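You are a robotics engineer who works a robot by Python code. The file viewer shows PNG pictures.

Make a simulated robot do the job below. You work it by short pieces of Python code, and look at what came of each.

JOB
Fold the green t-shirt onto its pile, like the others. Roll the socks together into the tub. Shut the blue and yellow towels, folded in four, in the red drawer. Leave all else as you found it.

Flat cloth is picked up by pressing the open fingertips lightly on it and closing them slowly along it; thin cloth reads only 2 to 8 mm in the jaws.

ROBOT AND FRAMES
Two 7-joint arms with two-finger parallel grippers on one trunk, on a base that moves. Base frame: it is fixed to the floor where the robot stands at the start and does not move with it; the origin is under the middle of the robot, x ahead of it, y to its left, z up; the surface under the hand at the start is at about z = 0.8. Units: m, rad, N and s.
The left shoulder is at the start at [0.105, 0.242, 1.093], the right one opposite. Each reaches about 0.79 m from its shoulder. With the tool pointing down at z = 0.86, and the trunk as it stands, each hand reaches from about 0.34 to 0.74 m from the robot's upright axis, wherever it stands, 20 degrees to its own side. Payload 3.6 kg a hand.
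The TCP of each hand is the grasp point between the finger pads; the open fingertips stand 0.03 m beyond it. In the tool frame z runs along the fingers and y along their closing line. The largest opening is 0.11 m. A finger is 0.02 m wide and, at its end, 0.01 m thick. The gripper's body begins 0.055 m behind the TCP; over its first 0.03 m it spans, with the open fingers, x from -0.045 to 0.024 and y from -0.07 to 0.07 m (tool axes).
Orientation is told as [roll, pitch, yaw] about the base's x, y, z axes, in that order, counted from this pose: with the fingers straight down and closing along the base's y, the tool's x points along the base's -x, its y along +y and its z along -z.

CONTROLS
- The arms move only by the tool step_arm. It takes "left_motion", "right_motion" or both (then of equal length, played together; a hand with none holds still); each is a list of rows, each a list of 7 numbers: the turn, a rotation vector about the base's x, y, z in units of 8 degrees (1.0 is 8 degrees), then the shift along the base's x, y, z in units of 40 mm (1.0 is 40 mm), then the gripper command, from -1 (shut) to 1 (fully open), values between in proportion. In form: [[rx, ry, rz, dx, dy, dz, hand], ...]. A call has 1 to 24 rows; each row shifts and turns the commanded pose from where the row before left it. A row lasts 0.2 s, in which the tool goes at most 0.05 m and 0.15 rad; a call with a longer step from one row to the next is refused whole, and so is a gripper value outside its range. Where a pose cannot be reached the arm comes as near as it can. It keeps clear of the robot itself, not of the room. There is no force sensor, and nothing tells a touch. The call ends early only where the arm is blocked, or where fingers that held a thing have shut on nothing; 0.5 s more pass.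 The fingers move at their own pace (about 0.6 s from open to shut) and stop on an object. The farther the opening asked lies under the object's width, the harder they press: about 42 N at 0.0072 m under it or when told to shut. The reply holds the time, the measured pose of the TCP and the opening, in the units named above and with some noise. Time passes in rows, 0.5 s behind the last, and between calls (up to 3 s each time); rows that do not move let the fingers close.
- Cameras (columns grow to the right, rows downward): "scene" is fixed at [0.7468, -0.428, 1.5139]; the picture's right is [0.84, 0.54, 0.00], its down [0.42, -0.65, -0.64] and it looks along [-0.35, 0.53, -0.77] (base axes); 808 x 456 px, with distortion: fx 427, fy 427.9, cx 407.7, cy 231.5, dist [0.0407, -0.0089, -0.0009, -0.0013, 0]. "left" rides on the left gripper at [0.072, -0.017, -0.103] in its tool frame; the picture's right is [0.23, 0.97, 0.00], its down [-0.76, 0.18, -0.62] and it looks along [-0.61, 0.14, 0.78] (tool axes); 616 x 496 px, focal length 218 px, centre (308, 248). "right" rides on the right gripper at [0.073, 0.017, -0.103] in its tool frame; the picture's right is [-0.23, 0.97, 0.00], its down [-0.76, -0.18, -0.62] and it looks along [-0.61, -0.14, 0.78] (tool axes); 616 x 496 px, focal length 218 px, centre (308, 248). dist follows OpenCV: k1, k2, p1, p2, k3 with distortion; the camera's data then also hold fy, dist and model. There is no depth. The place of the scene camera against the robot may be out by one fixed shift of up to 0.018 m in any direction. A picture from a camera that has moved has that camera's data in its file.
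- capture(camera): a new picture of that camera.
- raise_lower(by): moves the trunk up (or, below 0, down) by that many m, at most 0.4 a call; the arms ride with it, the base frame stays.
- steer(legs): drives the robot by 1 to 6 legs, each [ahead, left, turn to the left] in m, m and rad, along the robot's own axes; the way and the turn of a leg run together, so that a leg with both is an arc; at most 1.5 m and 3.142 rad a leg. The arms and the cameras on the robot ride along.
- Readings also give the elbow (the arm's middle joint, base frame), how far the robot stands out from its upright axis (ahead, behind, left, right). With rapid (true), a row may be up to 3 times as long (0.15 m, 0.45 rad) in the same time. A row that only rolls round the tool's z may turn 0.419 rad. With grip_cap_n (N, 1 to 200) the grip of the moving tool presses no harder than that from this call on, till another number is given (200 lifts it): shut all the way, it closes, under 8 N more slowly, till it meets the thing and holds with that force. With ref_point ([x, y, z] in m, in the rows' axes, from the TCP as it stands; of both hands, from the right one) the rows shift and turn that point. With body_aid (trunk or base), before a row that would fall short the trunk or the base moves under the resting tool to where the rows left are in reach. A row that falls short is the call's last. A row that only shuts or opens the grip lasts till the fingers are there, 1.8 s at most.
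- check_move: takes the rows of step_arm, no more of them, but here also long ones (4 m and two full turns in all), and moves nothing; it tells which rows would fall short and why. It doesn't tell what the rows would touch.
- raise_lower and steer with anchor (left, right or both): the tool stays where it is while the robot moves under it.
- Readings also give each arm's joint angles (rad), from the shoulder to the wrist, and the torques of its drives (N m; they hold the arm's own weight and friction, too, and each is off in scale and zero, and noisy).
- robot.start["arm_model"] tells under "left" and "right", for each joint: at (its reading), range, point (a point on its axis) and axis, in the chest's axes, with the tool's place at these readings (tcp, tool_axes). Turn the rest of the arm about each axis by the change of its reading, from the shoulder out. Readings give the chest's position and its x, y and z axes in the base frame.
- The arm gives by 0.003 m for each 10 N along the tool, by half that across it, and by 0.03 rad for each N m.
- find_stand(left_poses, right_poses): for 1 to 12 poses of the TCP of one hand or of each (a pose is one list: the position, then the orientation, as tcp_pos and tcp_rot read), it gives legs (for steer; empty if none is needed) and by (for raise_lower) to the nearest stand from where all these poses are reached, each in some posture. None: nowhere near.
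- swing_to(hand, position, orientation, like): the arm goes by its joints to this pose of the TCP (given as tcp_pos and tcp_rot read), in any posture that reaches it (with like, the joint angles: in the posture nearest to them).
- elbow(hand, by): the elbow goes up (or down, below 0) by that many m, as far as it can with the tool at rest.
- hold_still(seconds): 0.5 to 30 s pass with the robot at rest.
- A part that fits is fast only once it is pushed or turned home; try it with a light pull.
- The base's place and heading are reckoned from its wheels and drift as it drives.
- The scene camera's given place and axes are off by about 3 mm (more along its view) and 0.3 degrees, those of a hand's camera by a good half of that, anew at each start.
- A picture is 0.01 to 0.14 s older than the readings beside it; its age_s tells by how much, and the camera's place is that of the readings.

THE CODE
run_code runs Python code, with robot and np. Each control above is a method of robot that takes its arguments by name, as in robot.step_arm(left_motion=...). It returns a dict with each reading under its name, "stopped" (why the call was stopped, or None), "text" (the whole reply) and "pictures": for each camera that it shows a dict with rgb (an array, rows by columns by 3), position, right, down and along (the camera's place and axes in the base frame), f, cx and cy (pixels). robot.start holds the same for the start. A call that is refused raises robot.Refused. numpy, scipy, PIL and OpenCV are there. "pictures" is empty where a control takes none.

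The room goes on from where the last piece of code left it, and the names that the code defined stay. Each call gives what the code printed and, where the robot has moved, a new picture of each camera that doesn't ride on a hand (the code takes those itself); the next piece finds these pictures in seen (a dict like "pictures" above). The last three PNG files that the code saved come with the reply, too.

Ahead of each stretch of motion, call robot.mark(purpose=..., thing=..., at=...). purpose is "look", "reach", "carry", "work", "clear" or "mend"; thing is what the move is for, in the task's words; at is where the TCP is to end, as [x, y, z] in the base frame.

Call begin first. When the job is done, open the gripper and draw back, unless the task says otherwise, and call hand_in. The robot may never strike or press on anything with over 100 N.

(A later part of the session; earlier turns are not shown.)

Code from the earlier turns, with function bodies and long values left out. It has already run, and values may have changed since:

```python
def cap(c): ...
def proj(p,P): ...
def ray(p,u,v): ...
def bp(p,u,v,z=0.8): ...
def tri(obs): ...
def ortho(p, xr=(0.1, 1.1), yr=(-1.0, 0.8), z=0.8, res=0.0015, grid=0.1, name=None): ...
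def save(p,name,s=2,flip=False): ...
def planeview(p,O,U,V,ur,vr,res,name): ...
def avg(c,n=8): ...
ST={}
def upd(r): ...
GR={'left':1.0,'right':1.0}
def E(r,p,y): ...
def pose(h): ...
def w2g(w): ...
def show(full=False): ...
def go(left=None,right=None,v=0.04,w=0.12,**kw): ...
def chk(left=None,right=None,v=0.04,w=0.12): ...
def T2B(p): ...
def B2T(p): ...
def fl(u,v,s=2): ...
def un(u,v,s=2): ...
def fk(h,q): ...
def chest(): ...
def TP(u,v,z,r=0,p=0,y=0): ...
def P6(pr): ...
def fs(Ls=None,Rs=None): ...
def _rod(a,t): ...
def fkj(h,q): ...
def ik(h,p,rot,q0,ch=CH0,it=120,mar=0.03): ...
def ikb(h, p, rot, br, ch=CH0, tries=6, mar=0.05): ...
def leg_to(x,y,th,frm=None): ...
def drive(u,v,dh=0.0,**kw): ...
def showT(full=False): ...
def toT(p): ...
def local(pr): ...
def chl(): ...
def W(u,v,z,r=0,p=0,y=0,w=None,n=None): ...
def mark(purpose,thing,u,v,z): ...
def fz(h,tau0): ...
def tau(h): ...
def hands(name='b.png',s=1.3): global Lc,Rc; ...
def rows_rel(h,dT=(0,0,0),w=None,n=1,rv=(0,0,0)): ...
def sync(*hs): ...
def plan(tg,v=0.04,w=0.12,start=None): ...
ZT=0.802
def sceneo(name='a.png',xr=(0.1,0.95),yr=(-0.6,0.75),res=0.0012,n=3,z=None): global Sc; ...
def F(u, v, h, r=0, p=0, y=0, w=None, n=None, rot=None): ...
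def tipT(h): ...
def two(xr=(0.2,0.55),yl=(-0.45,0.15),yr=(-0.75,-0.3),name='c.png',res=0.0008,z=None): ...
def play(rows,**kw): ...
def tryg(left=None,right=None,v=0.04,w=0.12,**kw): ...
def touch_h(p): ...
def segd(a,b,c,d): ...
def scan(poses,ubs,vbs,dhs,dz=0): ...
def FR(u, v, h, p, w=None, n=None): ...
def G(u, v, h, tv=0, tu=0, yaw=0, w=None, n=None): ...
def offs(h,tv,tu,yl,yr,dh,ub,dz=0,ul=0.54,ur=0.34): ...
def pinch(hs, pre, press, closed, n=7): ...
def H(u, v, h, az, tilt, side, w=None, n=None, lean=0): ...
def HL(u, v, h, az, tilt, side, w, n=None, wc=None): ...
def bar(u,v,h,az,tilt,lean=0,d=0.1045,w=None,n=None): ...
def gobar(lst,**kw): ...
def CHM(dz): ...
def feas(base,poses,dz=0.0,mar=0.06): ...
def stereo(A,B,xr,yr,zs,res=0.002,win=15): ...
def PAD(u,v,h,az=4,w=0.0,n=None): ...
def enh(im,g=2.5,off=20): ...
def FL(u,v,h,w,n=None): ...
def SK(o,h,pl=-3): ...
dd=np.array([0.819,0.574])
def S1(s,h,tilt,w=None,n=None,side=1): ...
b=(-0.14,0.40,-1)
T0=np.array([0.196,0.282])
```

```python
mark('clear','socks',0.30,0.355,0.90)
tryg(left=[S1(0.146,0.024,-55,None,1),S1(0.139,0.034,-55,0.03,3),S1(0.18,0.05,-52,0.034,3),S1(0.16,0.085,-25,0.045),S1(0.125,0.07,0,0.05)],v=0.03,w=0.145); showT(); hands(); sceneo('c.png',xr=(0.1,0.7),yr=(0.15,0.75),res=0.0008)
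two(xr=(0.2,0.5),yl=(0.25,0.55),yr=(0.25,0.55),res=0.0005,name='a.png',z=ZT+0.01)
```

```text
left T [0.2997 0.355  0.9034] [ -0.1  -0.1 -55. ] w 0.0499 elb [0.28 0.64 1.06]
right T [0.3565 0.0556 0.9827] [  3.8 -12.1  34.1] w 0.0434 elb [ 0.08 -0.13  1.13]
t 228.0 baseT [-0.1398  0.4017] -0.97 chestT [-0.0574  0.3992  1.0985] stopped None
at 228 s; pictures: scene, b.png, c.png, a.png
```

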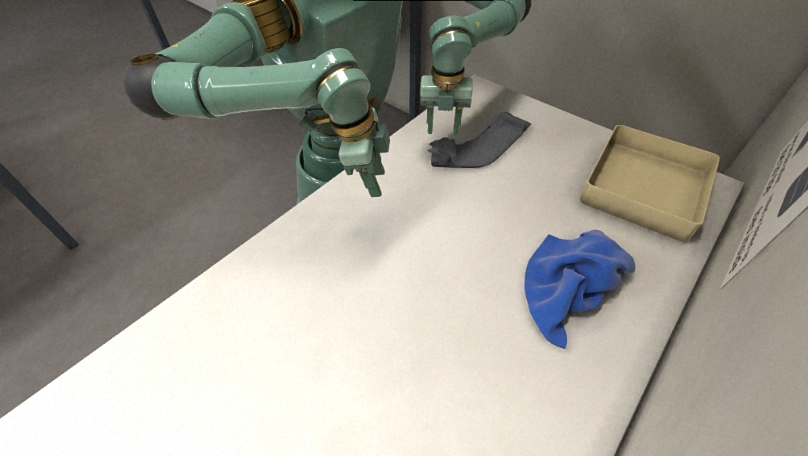

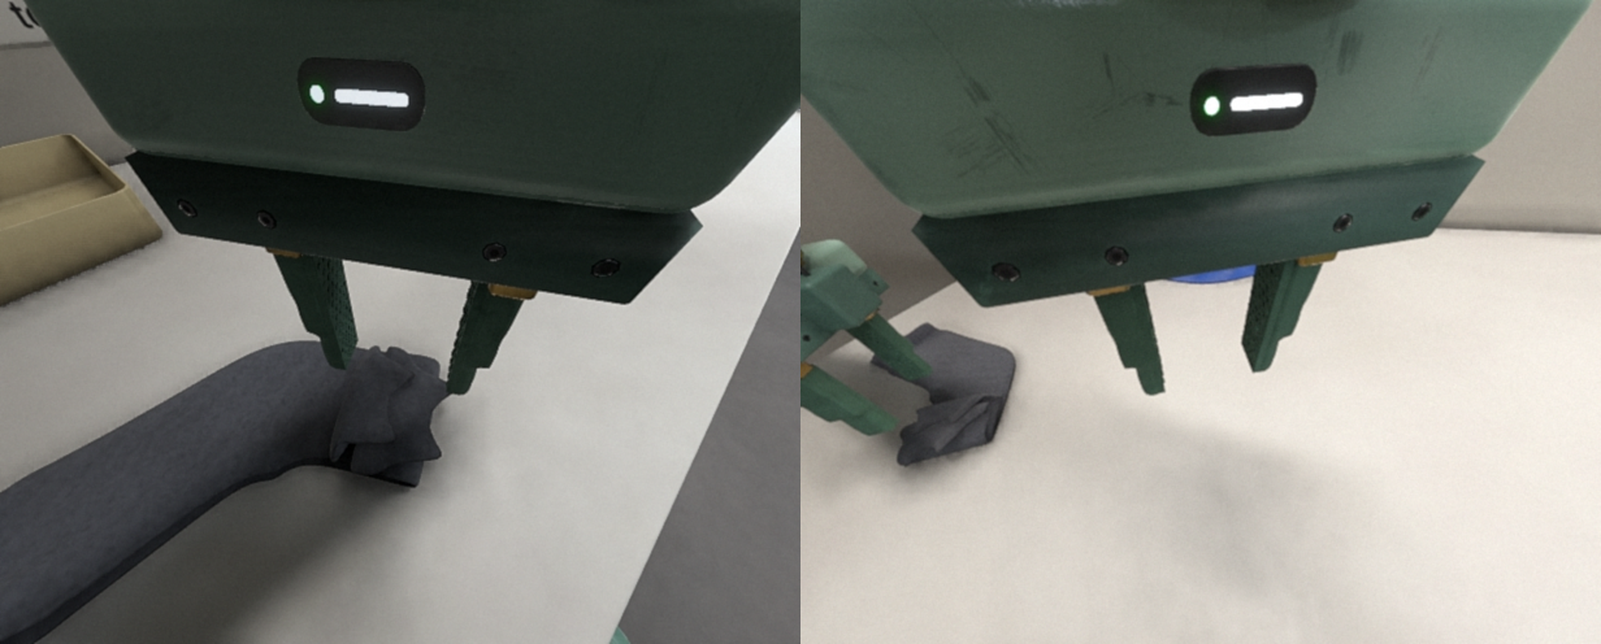

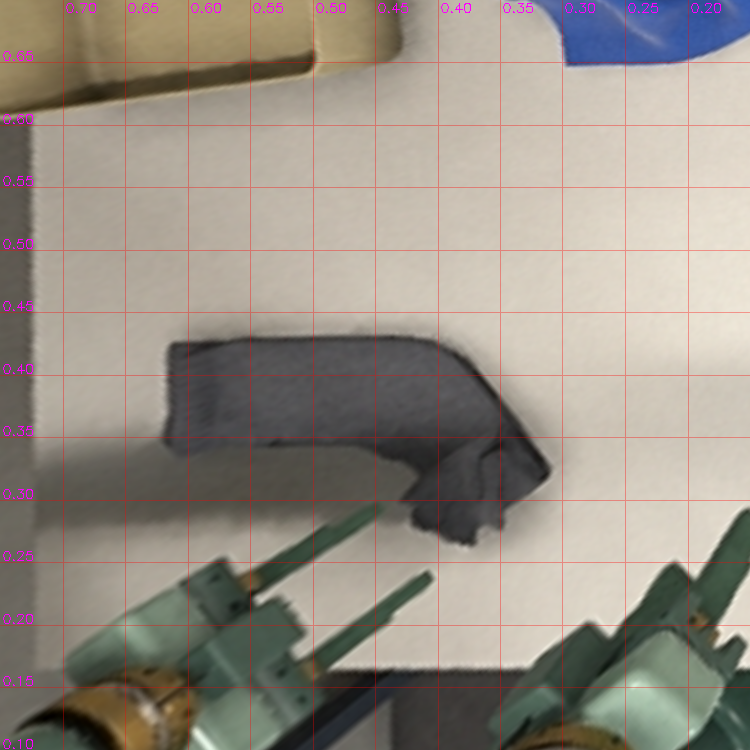

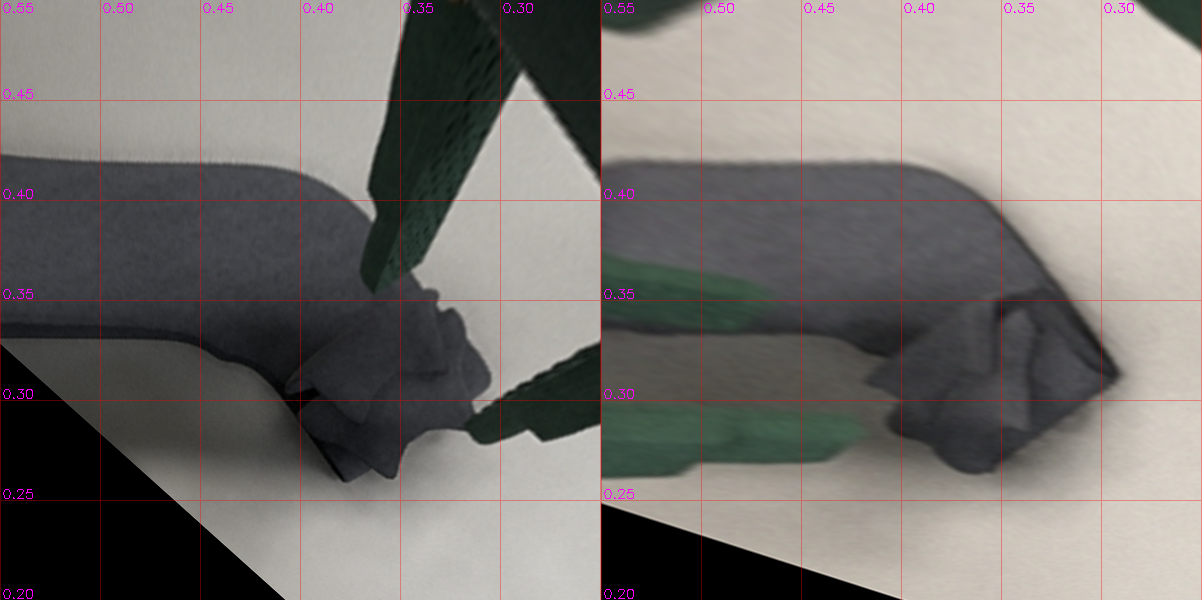

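```python
mark('reach','socks',0.30,0.355,0.835)
pinch(['left'],{'left':[S1(0.128,0.045,2,0.072),S1(0.128,0.016,3,0.072)]},{'left':S1(0.128,-0.001,3,0.07,4)},{'left':S1(0.155,-0.001,3,0.0)},n=9)
hands('a.png')
mark('work','socks',0.378,0.485,0.856)
if ST['left_width']>0.004:
    tryg(left=[S1(0.172,0.03,-12),H(0.37,0.415,0.06,62,-35,1),H(0.378,0.46,0.036,90,-55,1)],v=0.015,w=0.1); showT(); hands(); sceneo('c.png',xr=(0.1,0.7),yr=(0.15,0.75),res=0.0008);
```

```text
press {'left': (array([0.3, 2.6, 5.3]), array([0.3016, 0.3568, 0.    ]))}
closed {'left': (array([-2.3,  0.1,  7.4]), 0.009)}
left T [0.3788 0.4844 0.857 ] [-55.   -0.1   0. ] w 0.0081 elb [0.16 0.83 0.93]
right T [0.3564 0.0556 0.9828] [  3.8 -12.2  34.1] w 0.0434 elb [ 0.08 -0.13  1.13]
t 239.8 baseT [-0.1398  0.4017] -0.97 chestT [-0.0575  0.3992  1.0979] stopped None
at 245 s; pictures: scene, a.png, b.png, c.png
```

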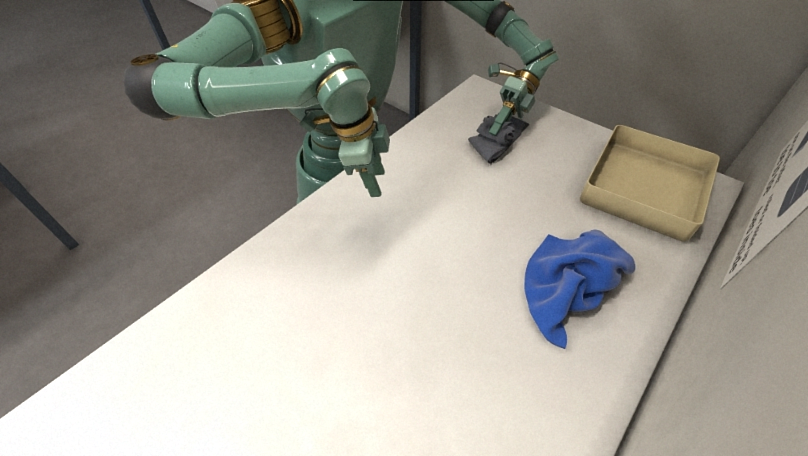

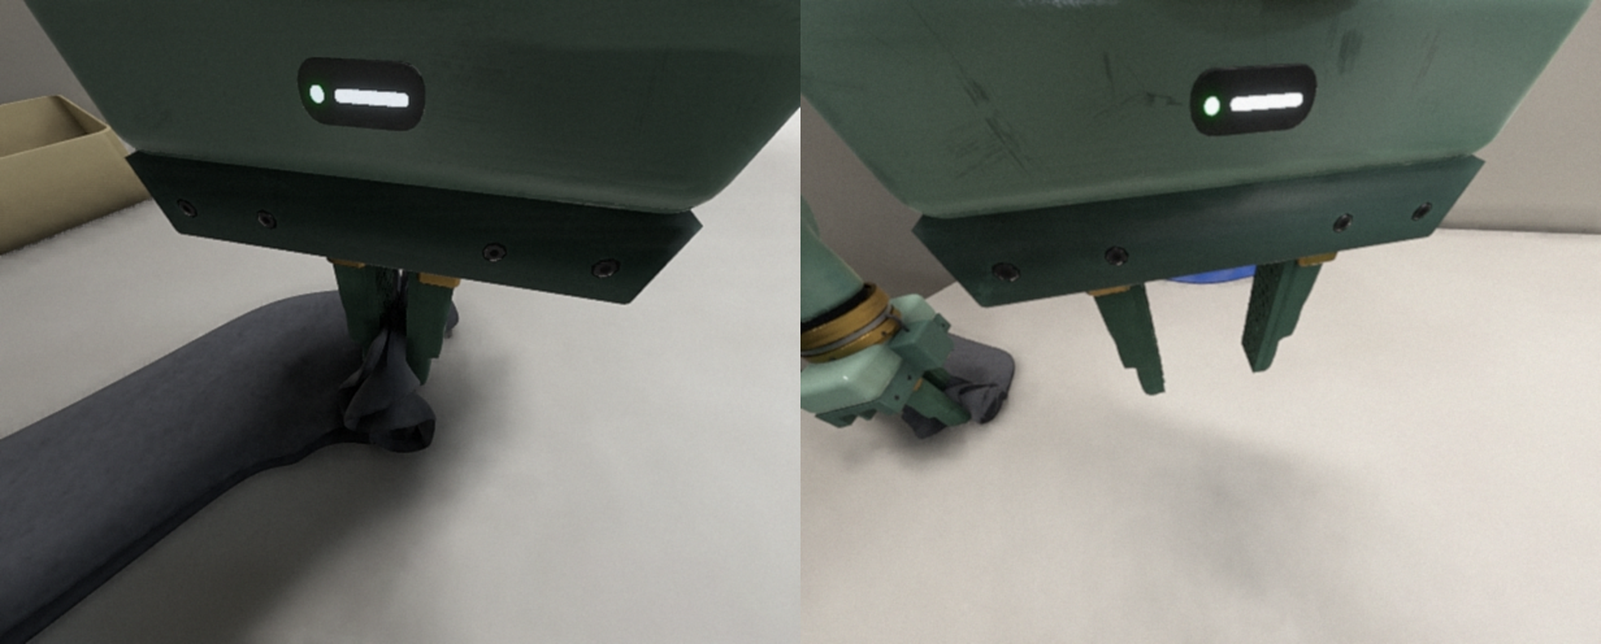

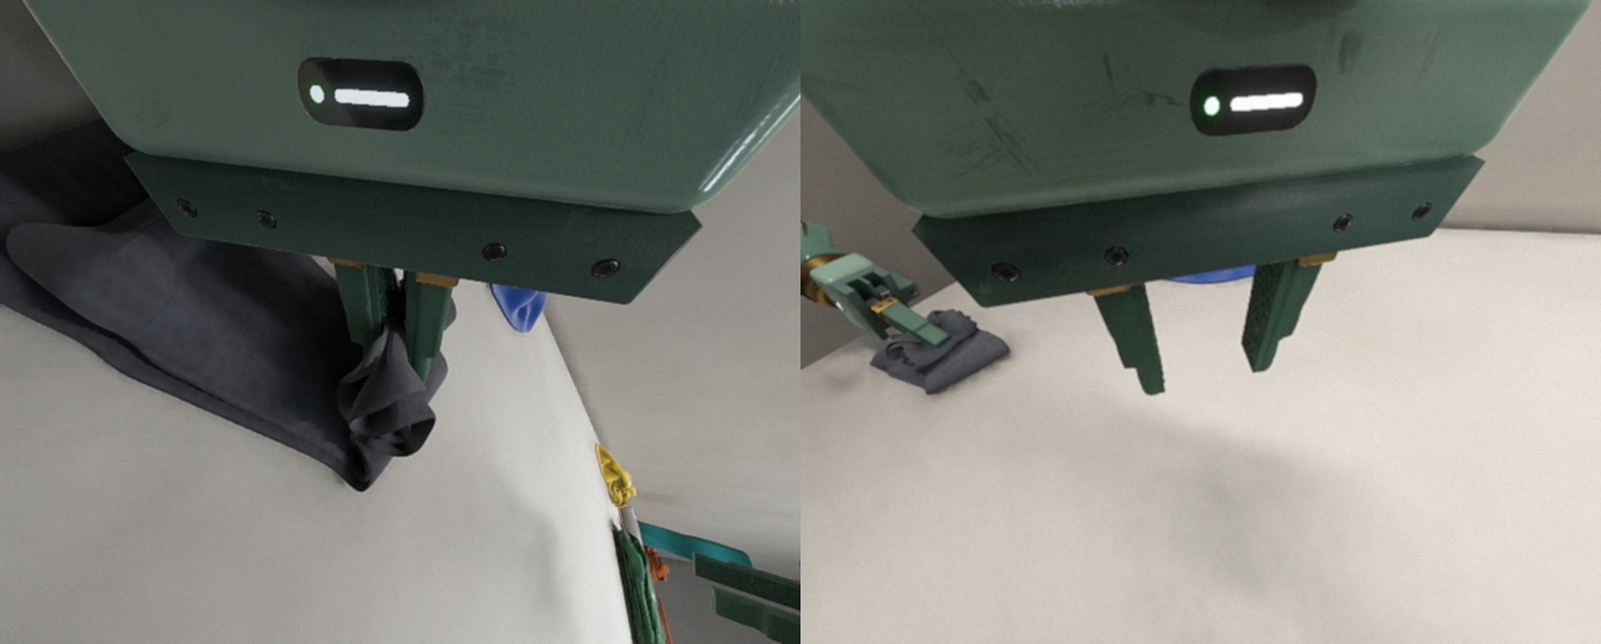

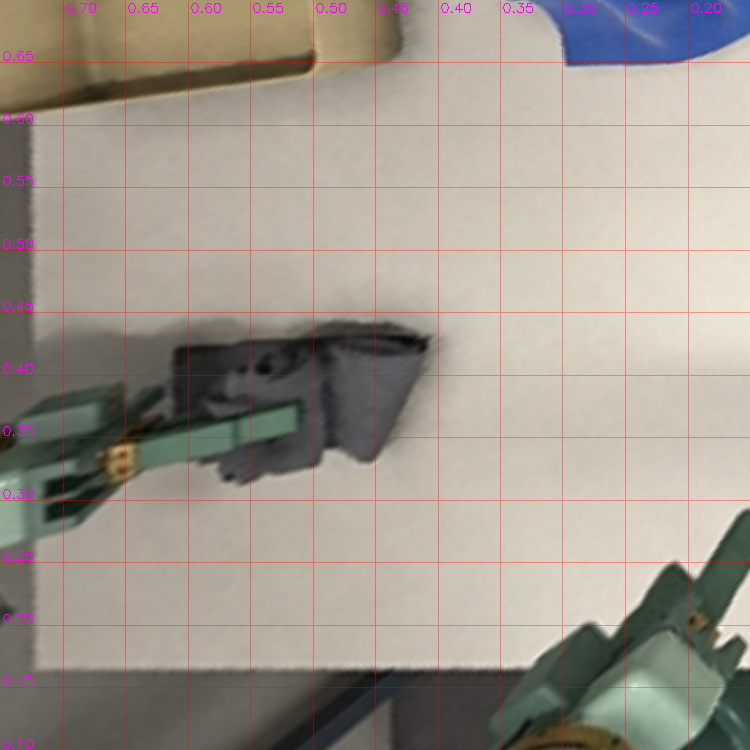

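```python
mark('clear','socks',0.375,0.44,0.91)
tryg(left=[H(0.378,0.460,0.028,90,-55,1,None,1),H(0.378,0.453,0.038,90,-55,1,0.032,3),H(0.378,0.515,0.062,90,-52,1,0.036,4),H(0.378,0.49,0.10,82,-25,1,0.045),H(0.375,0.44,0.08,70,0,1,0.05)],v=0.03,w=0.145); showT(); hands(); sceneo('c.png',xr=(0.2,0.6),yr=(0.3,0.7),res=0.0005)
two(xr=(0.25,0.5),yl=(0.35,0.68),yr=(0.35,0.68),res=0.0005,name='a.png',z=ZT+0.01)
```

```text
left T [0.3761 0.4409 0.9135] [  0.    0.1 -20.1] w 0.0505 elb [0.27 0.71 1.07]
right T [0.3564 0.0555 0.9828] [  3.8 -12.1  34.1] w 0.0434 elb [ 0.08 -0.13  1.13]
t 249.6 baseT [-0.1399  0.4016] -0.97 chestT [-0.0573  0.3991  1.0974] stopped None
at 250 s; pictures: scene, b.png, c.png, a.png
```

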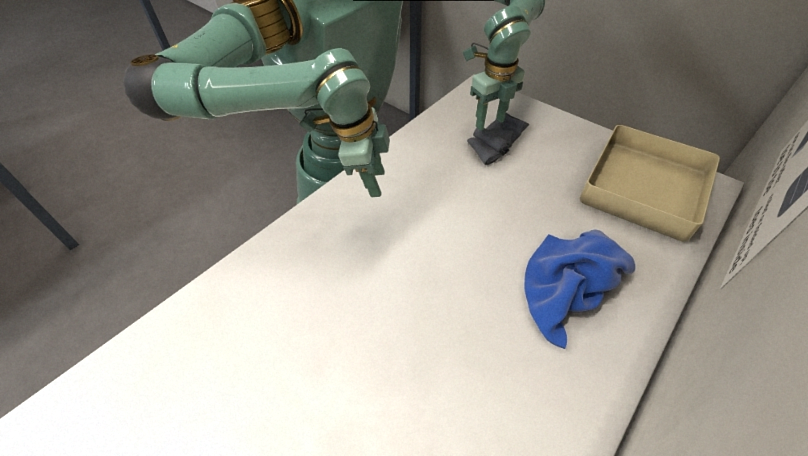

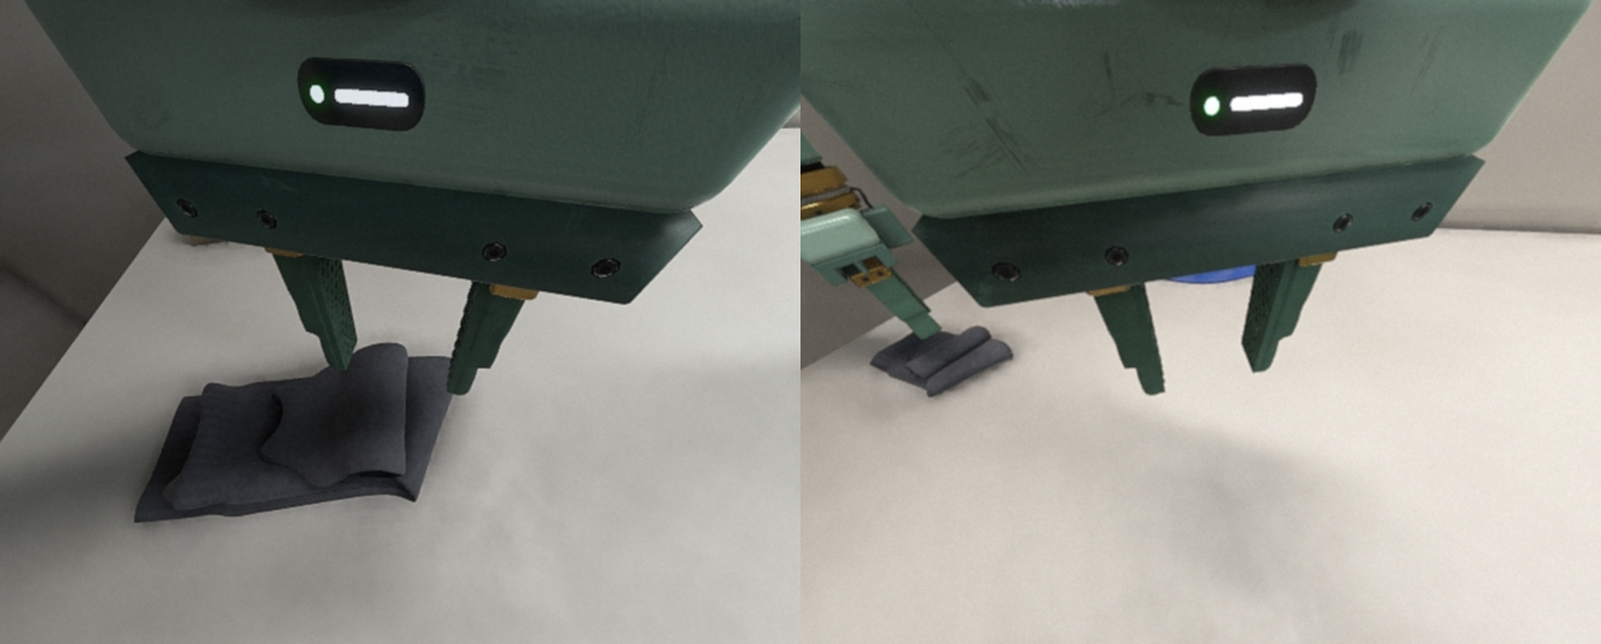

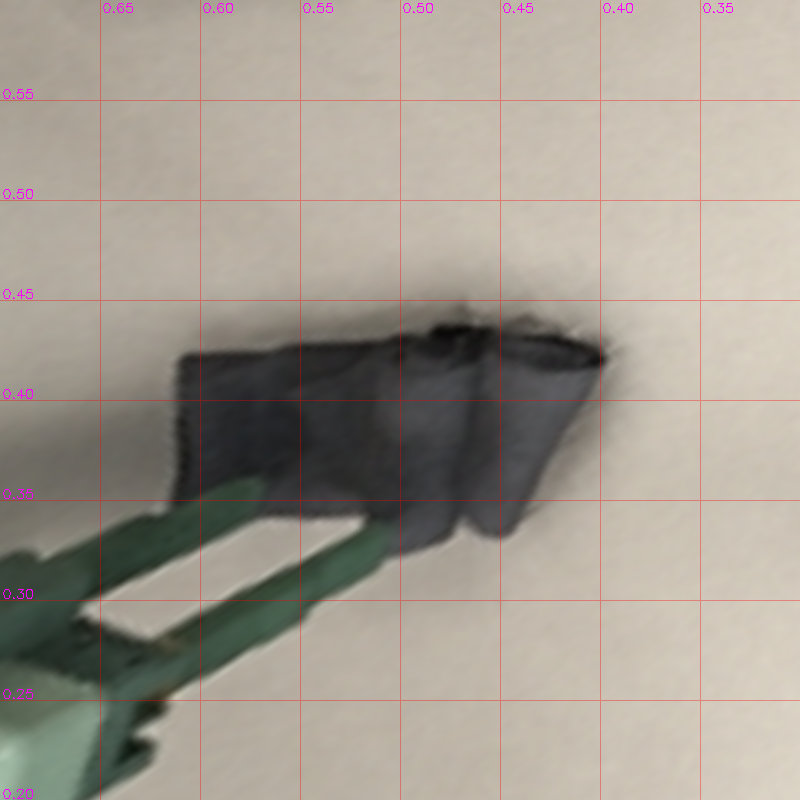

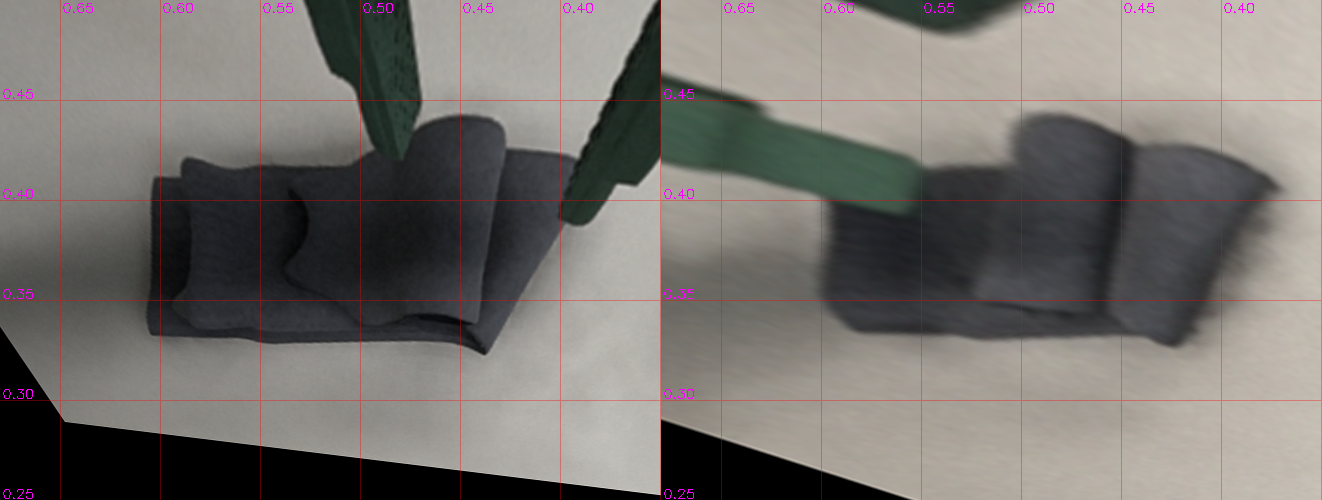

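```python
import inspect
hands('h.png',1.3)
showT()
```

```text
left T [0.3761 0.4409 0.9135] [  0.    0.1 -20.1] w 0.0505 elb [0.27 0.71 1.07]
right T [0.3564 0.0555 0.9828] [  3.8 -12.1  34.1] w 0.0434 elb [ 0.08 -0.13  1.13]
t 249.6 baseT [-0.1399  0.4016] -0.97 chestT [-0.0573  0.3991  1.0974] stopped None
at 250 s; pictures: h.png
```

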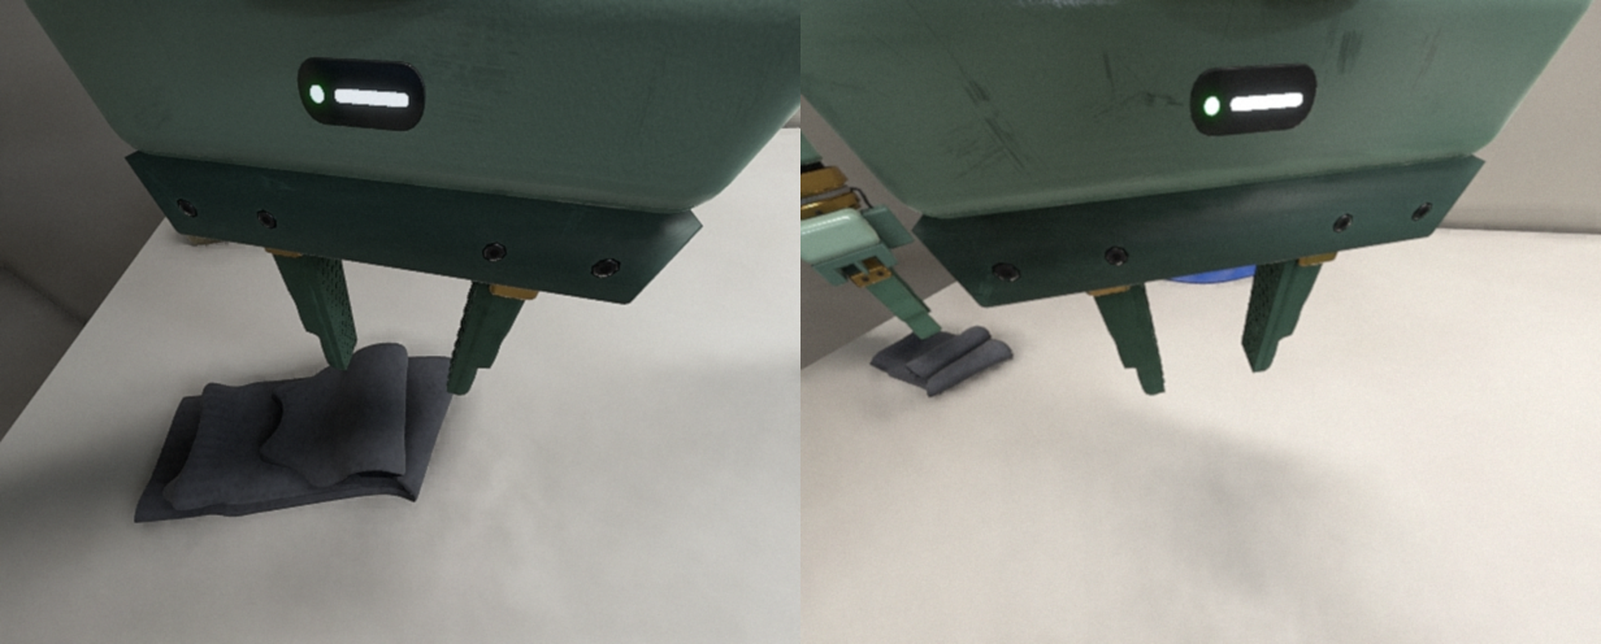

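```python
Lc=toT(avg('left',5)); Rc=toT(avg('right',5))
from PIL import Image
import cv2
def gam(a,g=0.55): return (255*(np.clip(a,0,255)/255.0)**g).astype(np.uint8)
a=gam(Lc['rgb'][::-1,::-1][240:420,90:370]); b=gam(Rc['rgb'][::-1,::-1][230:320,40:180])
a=cv2.resize(a,None,fx=3.5,fy=3.5,interpolation=cv2.INTER_CUBIC); b=cv2.resize(b,None,fx=7,fy=7,interpolation=cv2.INTER_CUBIC)
save(np.hstack([a,b]),'a.png',1)
m=ortho(Lc,xr=(0.28,0.48),yr=(0.34,0.66),z=ZT+0.008,res=0.0004,grid=0.02); save(gam(m,0.6),'b.png',1)
```

```text
at 250 s; pictures: a.png, b.png
```

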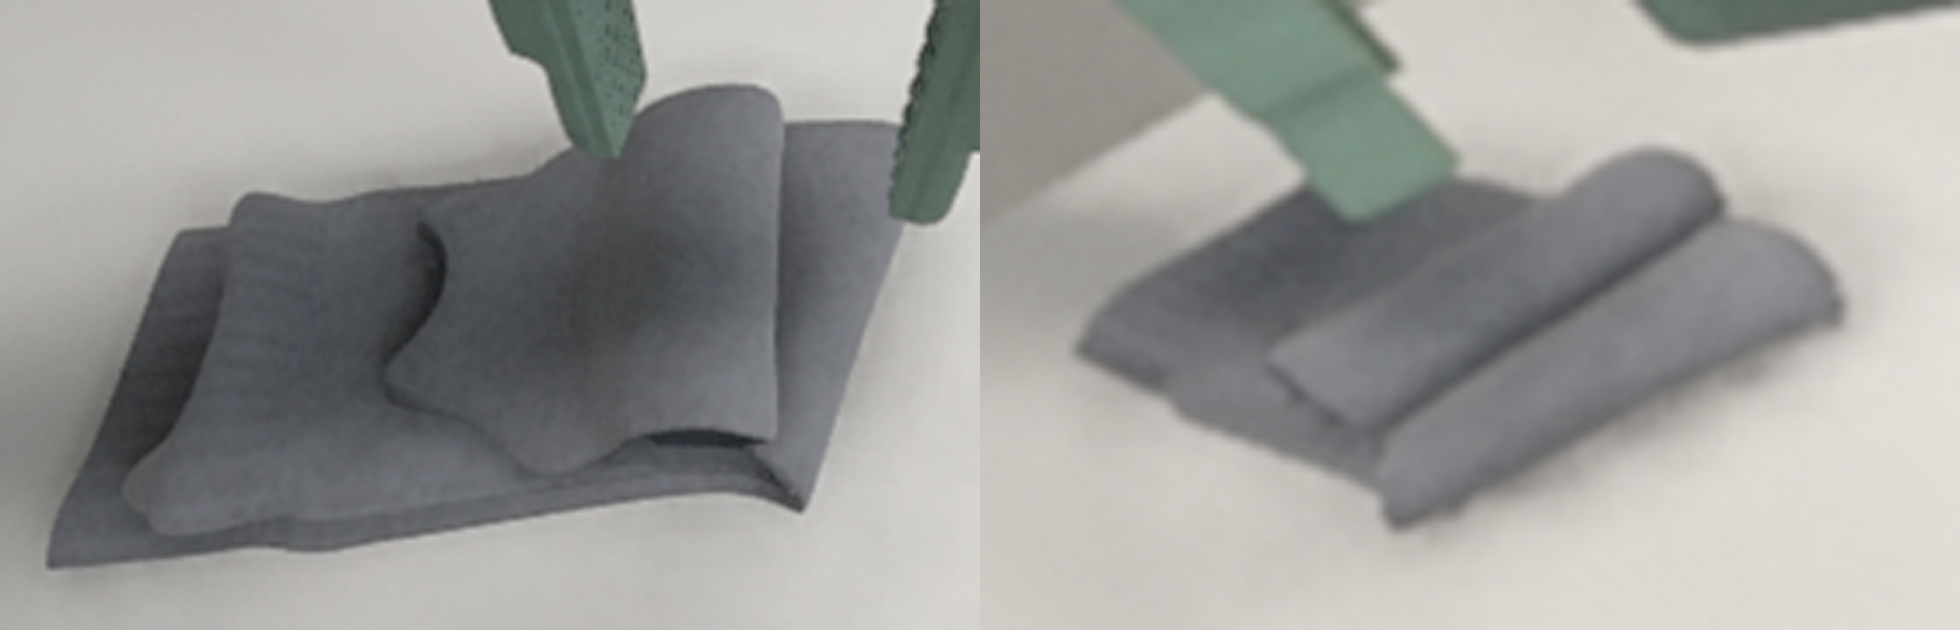

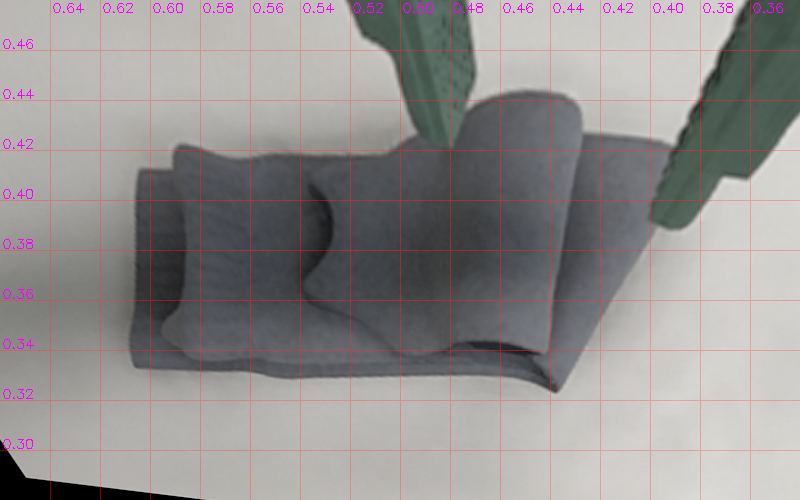

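```python
U=0.376
mark('reach','socks',U,0.59,0.834)
pre={'left':[H(U,0.53,0.06,270,3,-1,0.05),HL(U,0.626,0.018,270,6,-1,0.05)]}
press={'left':HL(U,0.626,-0.001,270,6,-1,0.05,n=2)}
closed={'left':HL(U,0.586,0.000,270,6,-1,0.0,wc=0.008)}
print(pinch(['left'],pre,press,closed,n=8))
hands('h.png',1.3); showT()
```

```text
press {'left': (array([ 1.5, -1.7,  0.9]), array([0.3766, 0.5916, 0.0025]))}
closed {'left': (array([1.7, 1.3, 3.5]), 0.0062)}
True
left T [0.3773 0.576  0.8372] [-6.1  0.2 -0.1] w 0.0062 elb [0.21 0.83 1.02]
right T [0.3561 0.0557 0.9829] [  3.8 -12.2  34.1] w 0.0434 elb [ 0.08 -0.13  1.13]
t 254.5 baseT [-0.1398  0.4017] -0.97 chestT [-0.0579  0.3992  1.0985] stopped None
at 255 s; pictures: scene, h.png
```

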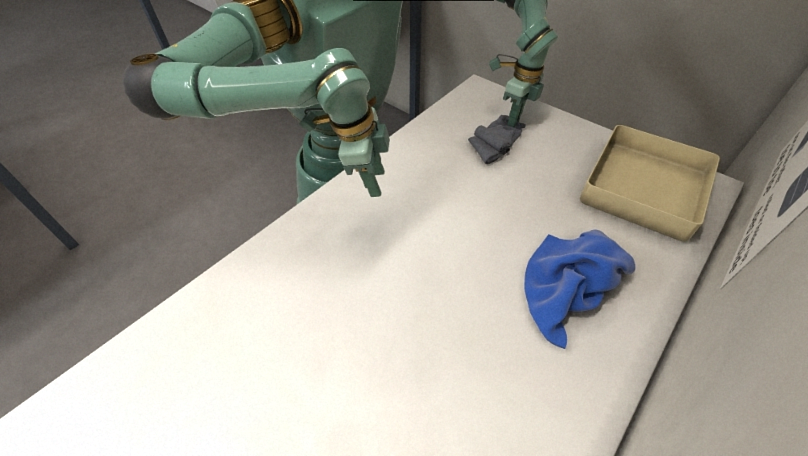

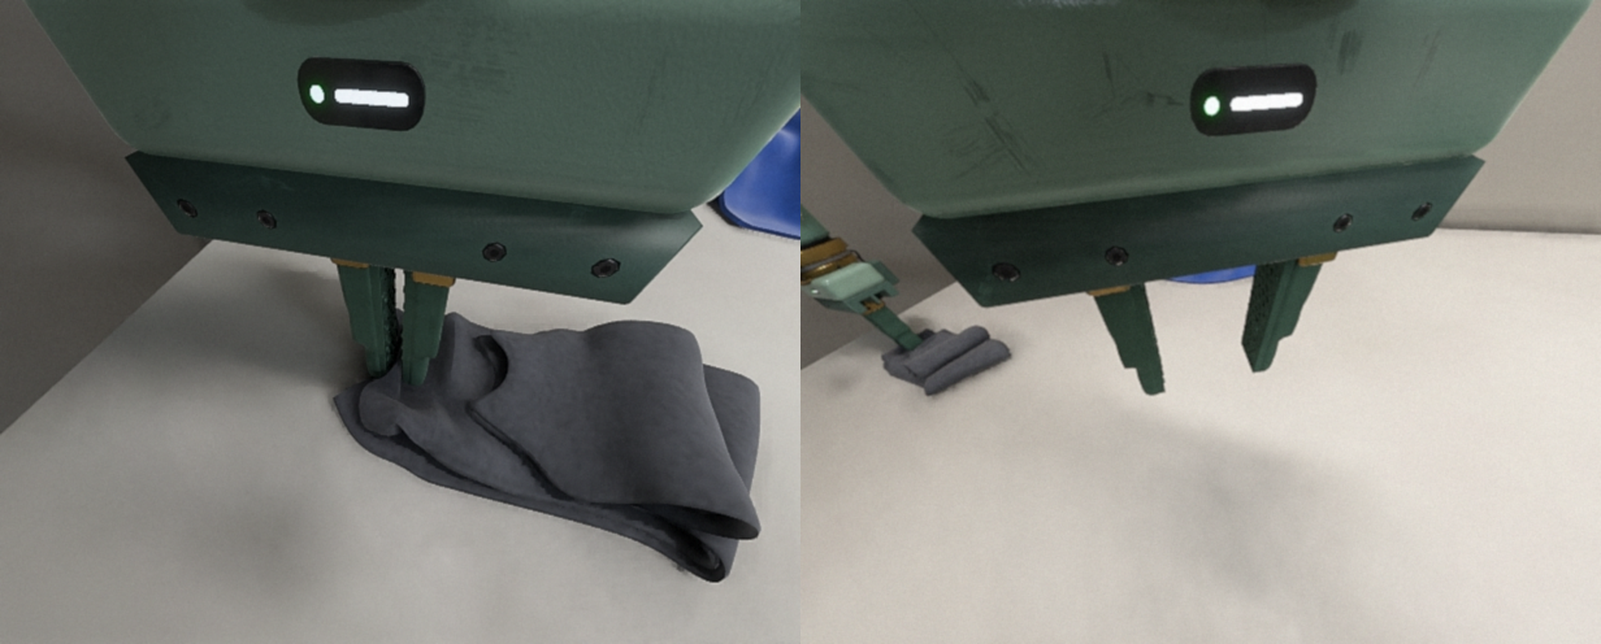

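```python
mark('work','socks',U,0.445,0.85)
print(tryg(left=[H(U,0.555,0.028,270,-6,-1),H(U,0.528,0.052,270,-20,-1)],v=0.018,w=0.1))
hands('h.png',1.3); showT()
```

```text
True
left T [0.377  0.518  0.8842] [19.9  0.1  0.2] w 0.0043 elb [0.27 0.72 1.1 ]
right T [0.3565 0.0558 0.9829] [  3.8 -12.1  34.1] w 0.0434 elb [ 0.08 -0.13  1.13]
t 256.2 baseT [-0.1399  0.4016] -0.97 chestT [-0.0575  0.3994  1.0985] stopped None
at 256 s; pictures: scene, h.png
```

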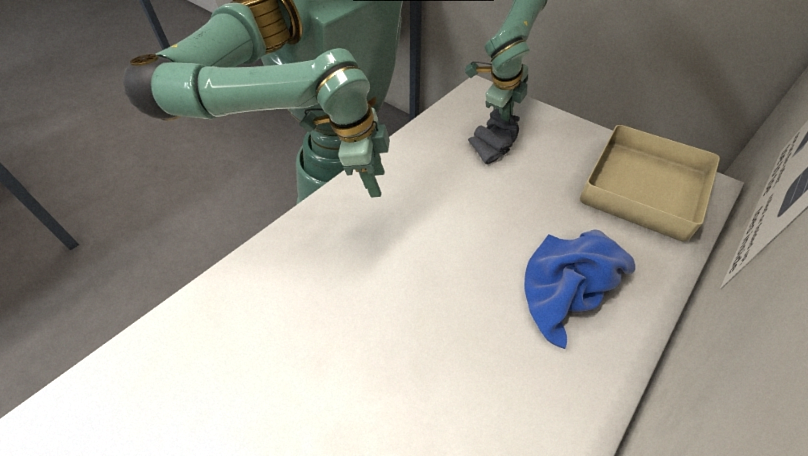

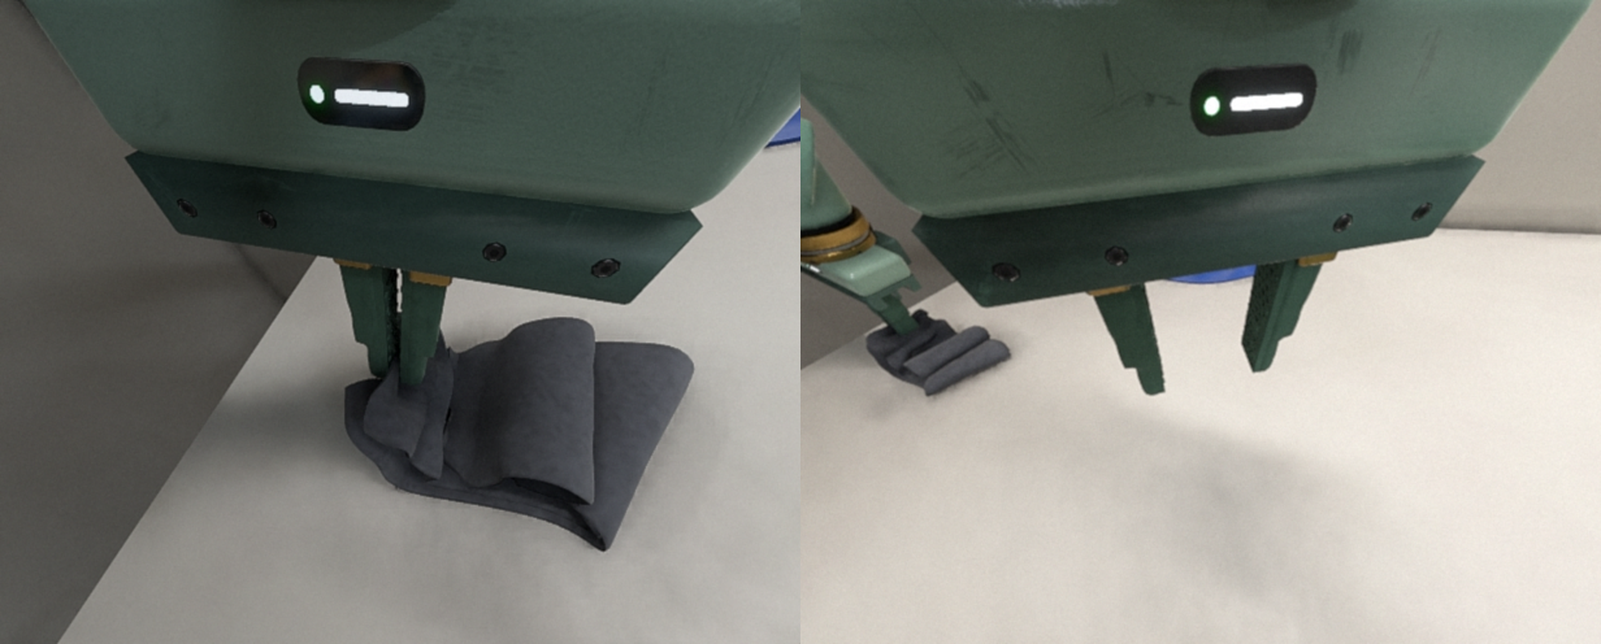

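```python
Lc=toT(avg('left',5)); Rc=toT(avg('right',5)); Sc=toT(avg('scene',6))
a=gam(Lc['rgb'][::-1,::-1][230:430,240:550]); b=gam(Rc['rgb'][::-1,::-1][220:320,30:180]); c=gam(Sc['rgb'][90:175,455:545])
a=cv2.resize(a,None,fx=3,fy=3,interpolation=cv2.INTER_CUBIC); b=cv2.resize(b,None,fx=6,fy=6,interpolation=cv2.INTER_CUBIC); c=cv2.resize(c,(635,600),interpolation=cv2.INTER_CUBIC)
save(np.hstack([a,c]),'a.png',1); save(b,'b.png',1)
```

```text
at 256 s; pictures: a.png, b.png
```

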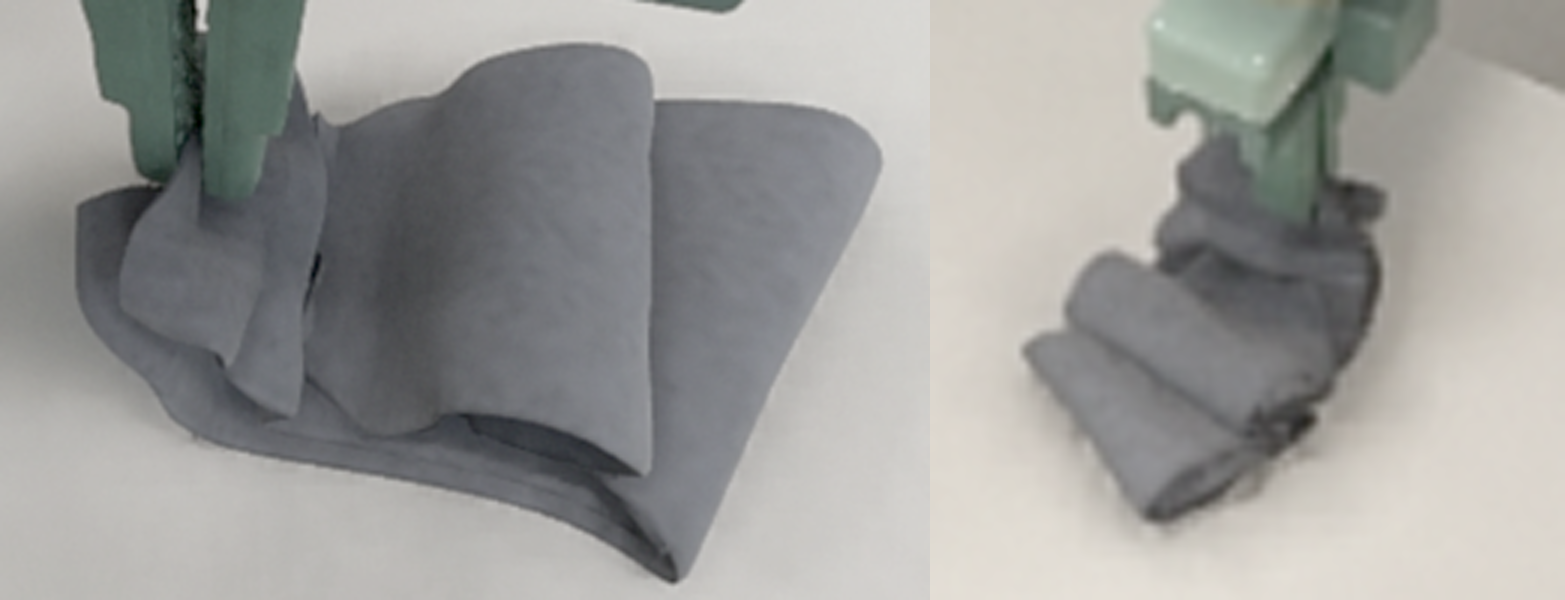

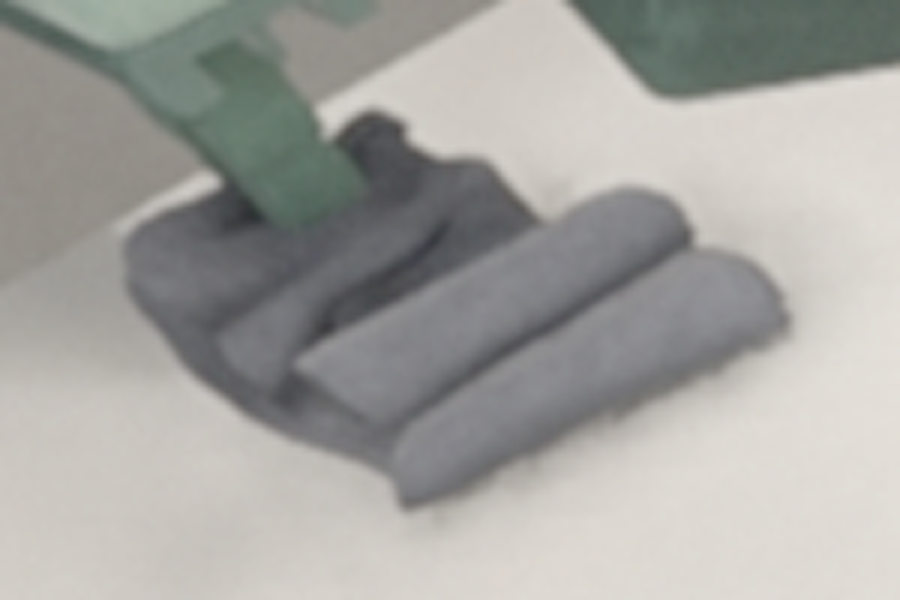

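```python
print(tryg(left=[H(U,0.495,0.060,270,-33,-1),H(U,0.462,0.052,270,-44,-1),H(U,0.438,0.040,270,-50,-1)],v=0.018,w=0.1))
def sockviews():
    global Lc,Rc,Sc
    Lc=toT(avg('left',4)); Rc=toT(avg('right',4)); Sc=toT(avg('scene',5))
    a=gam(Lc['rgb'][::-1,::-1][200:440,140:480]); b=gam(Rc['rgb'][::-1,::-1][220:320,30:180]); c=gam(Sc['rgb'][90:175,455:545])
    a=cv2.resize(a,None,fx=2.5,fy=2.5,interpolation=cv2.INTER_CUBIC); b=cv2.resize(b,None,fx=6,fy=6,interpolation=cv2.INTER_CUBIC); c=cv2.resize(c,(635,600),interpolation=cv2.INTER_CUBIC)
    save(np.hstack([a,c]),'a.png',1); save(b,'b.png',1)
sockviews(); showT()
```

```text
True
left T [0.3763 0.4156 0.8629] [49.9  0.  -0.2] w 0.004 elb [0.25 0.51 1.09]
right T [0.3564 0.0558 0.983 ] [  3.8 -12.1  34.1] w 0.0434 elb [ 0.08 -0.13  1.13]
t 258.2 baseT [-0.1398  0.4017] -0.97 chestT [-0.0574  0.3994  1.0981] stopped None
at 259 s; pictures: scene, a.png, b.png
```

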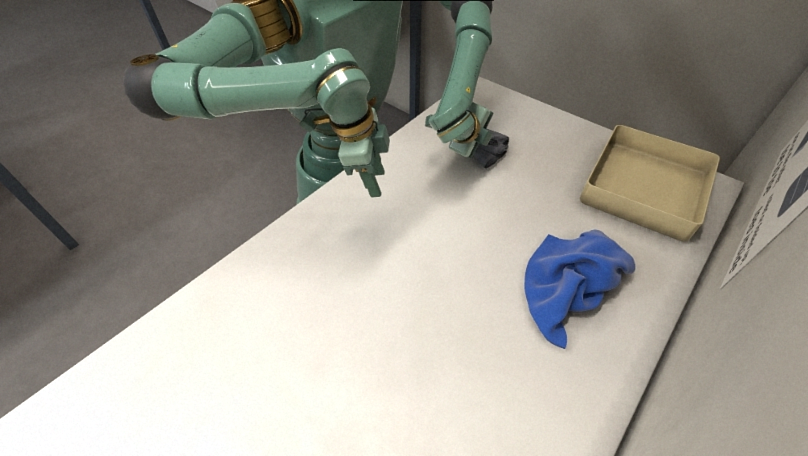

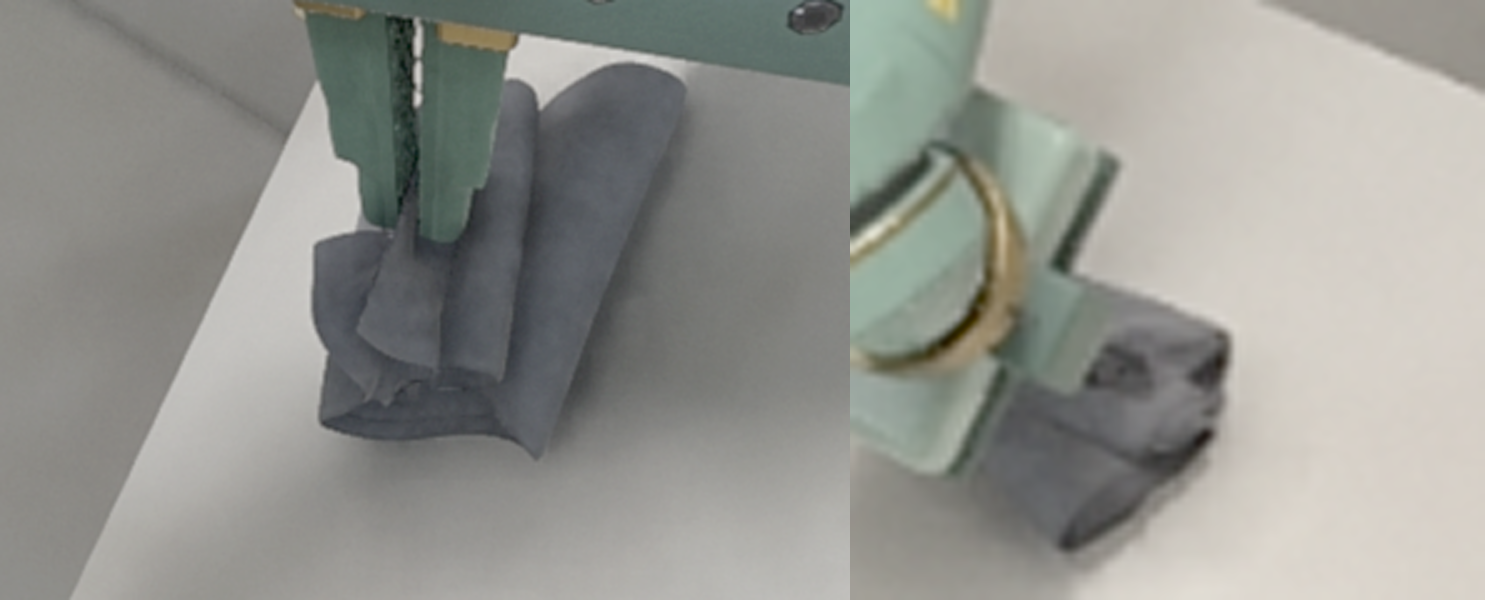

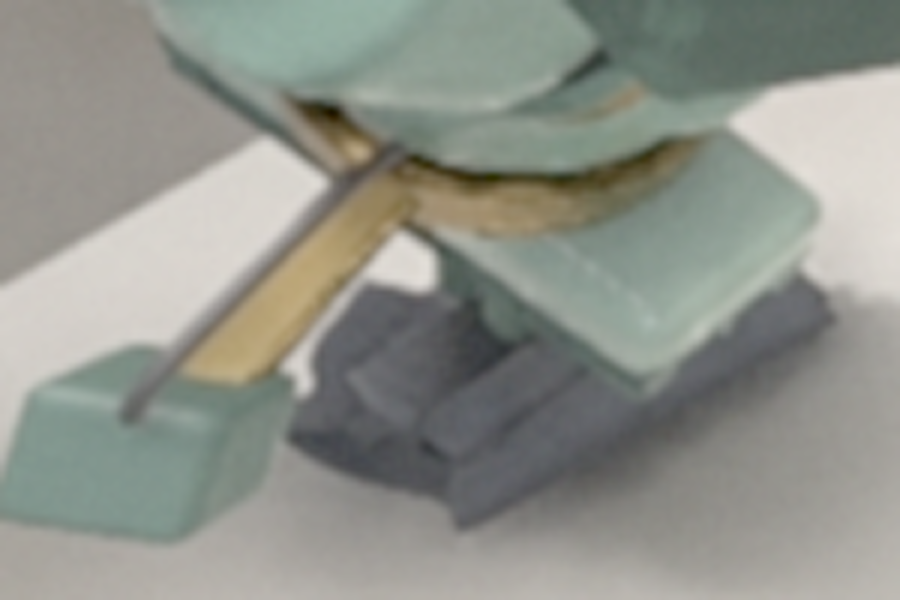

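```python
def La(x,y,s=2.5,x0=140,y0=200): return fl(x0+(x+0.5)/s-0.5,y0+(y+0.5)/s-0.5,1)
def Ra(x,y,s=6,x0=30,y0=220): return fl(x0+(x+0.5)/s-0.5,y0+(y+0.5)/s-0.5,1)
print('heel near',bp(Lc,*La(538,458),ZT+0.004),'fold near',bp(Lc,*La(322,425),ZT+0.008),'heel far',bp(Lc,*La(685,90),ZT+0.008))
print('loop near',tri([(Lc,*La(500,378)),(Rc,*Ra(440,455))]))
print('heel near',tri([(Lc,*La(538,458)),(Rc,*Ra(460,525))]))
print('fold near',tri([(Lc,*La(322,425)),(Rc,*Ra(292,437))]))
```

```text
heel near [0.327  0.4226 0.806 ] fold near [0.331  0.5166 0.81  ] heel far [0.4155 0.3783 0.81  ]
loop near (array([0.3394, 0.422 , 0.8218]), [0.00011372639166281393, 0.00011372639166274382])
heel near (array([0.3308, 0.4324, 0.7949]), [0.0014612060128757814, 0.0014612060128757715])
fold near (array([0.3727, 0.8178, 0.6391]), [0.0011220056399606979, 0.001122005639960565])
at 259 s; pictures: none, as the robot has not moved
```

```python
go(left=[H(U,0.432,0.031,270,-52,-1,n=2)])
mark('clear','socks',U,0.40,0.89)
go(left=[H(U,0.430,0.033,270,-52,-1,0.022,n=2),H(U,0.398,0.052,270,-50,-1,0.026,n=3)])
mark('reach','socks',U,0.455,0.91)
print(tryg(left=[H(U,0.41,0.075,270,-28,-1,0.07),H(U,0.452,0.075,264,0,-1,0.11)],v=0.03,w=0.13))
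sockviews(); showT()
m=ortho(Lc,xr=(0.28,0.48),yr=(0.32,0.60),z=ZT+0.012,res=0.0004,grid=0.02); save(gam(m,0.6),'c.png',1)
```

```text
SHORT: ['left hand out of reach, approached as far as the arm can: row 4 (row 4: joint 2, 6 at its end (1 is at the shoulder); short by 0.007 m and 0.0 rad)']
True
left T [0.3753 0.4517 0.9092] [-0.1  0.  -6. ] w 0.11 elb [0.27 0.72 1.05]
right T [0.3563 0.0553 0.9828] [  3.8 -12.2  34.1] w 0.0434 elb [ 0.08 -0.13  1.13]
t 263.0 baseT [-0.1399  0.4017] -0.97 chestT [-0.0578  0.399   1.0987] stopped None
at 263 s; pictures: scene, a.png, b.png, c.png
```

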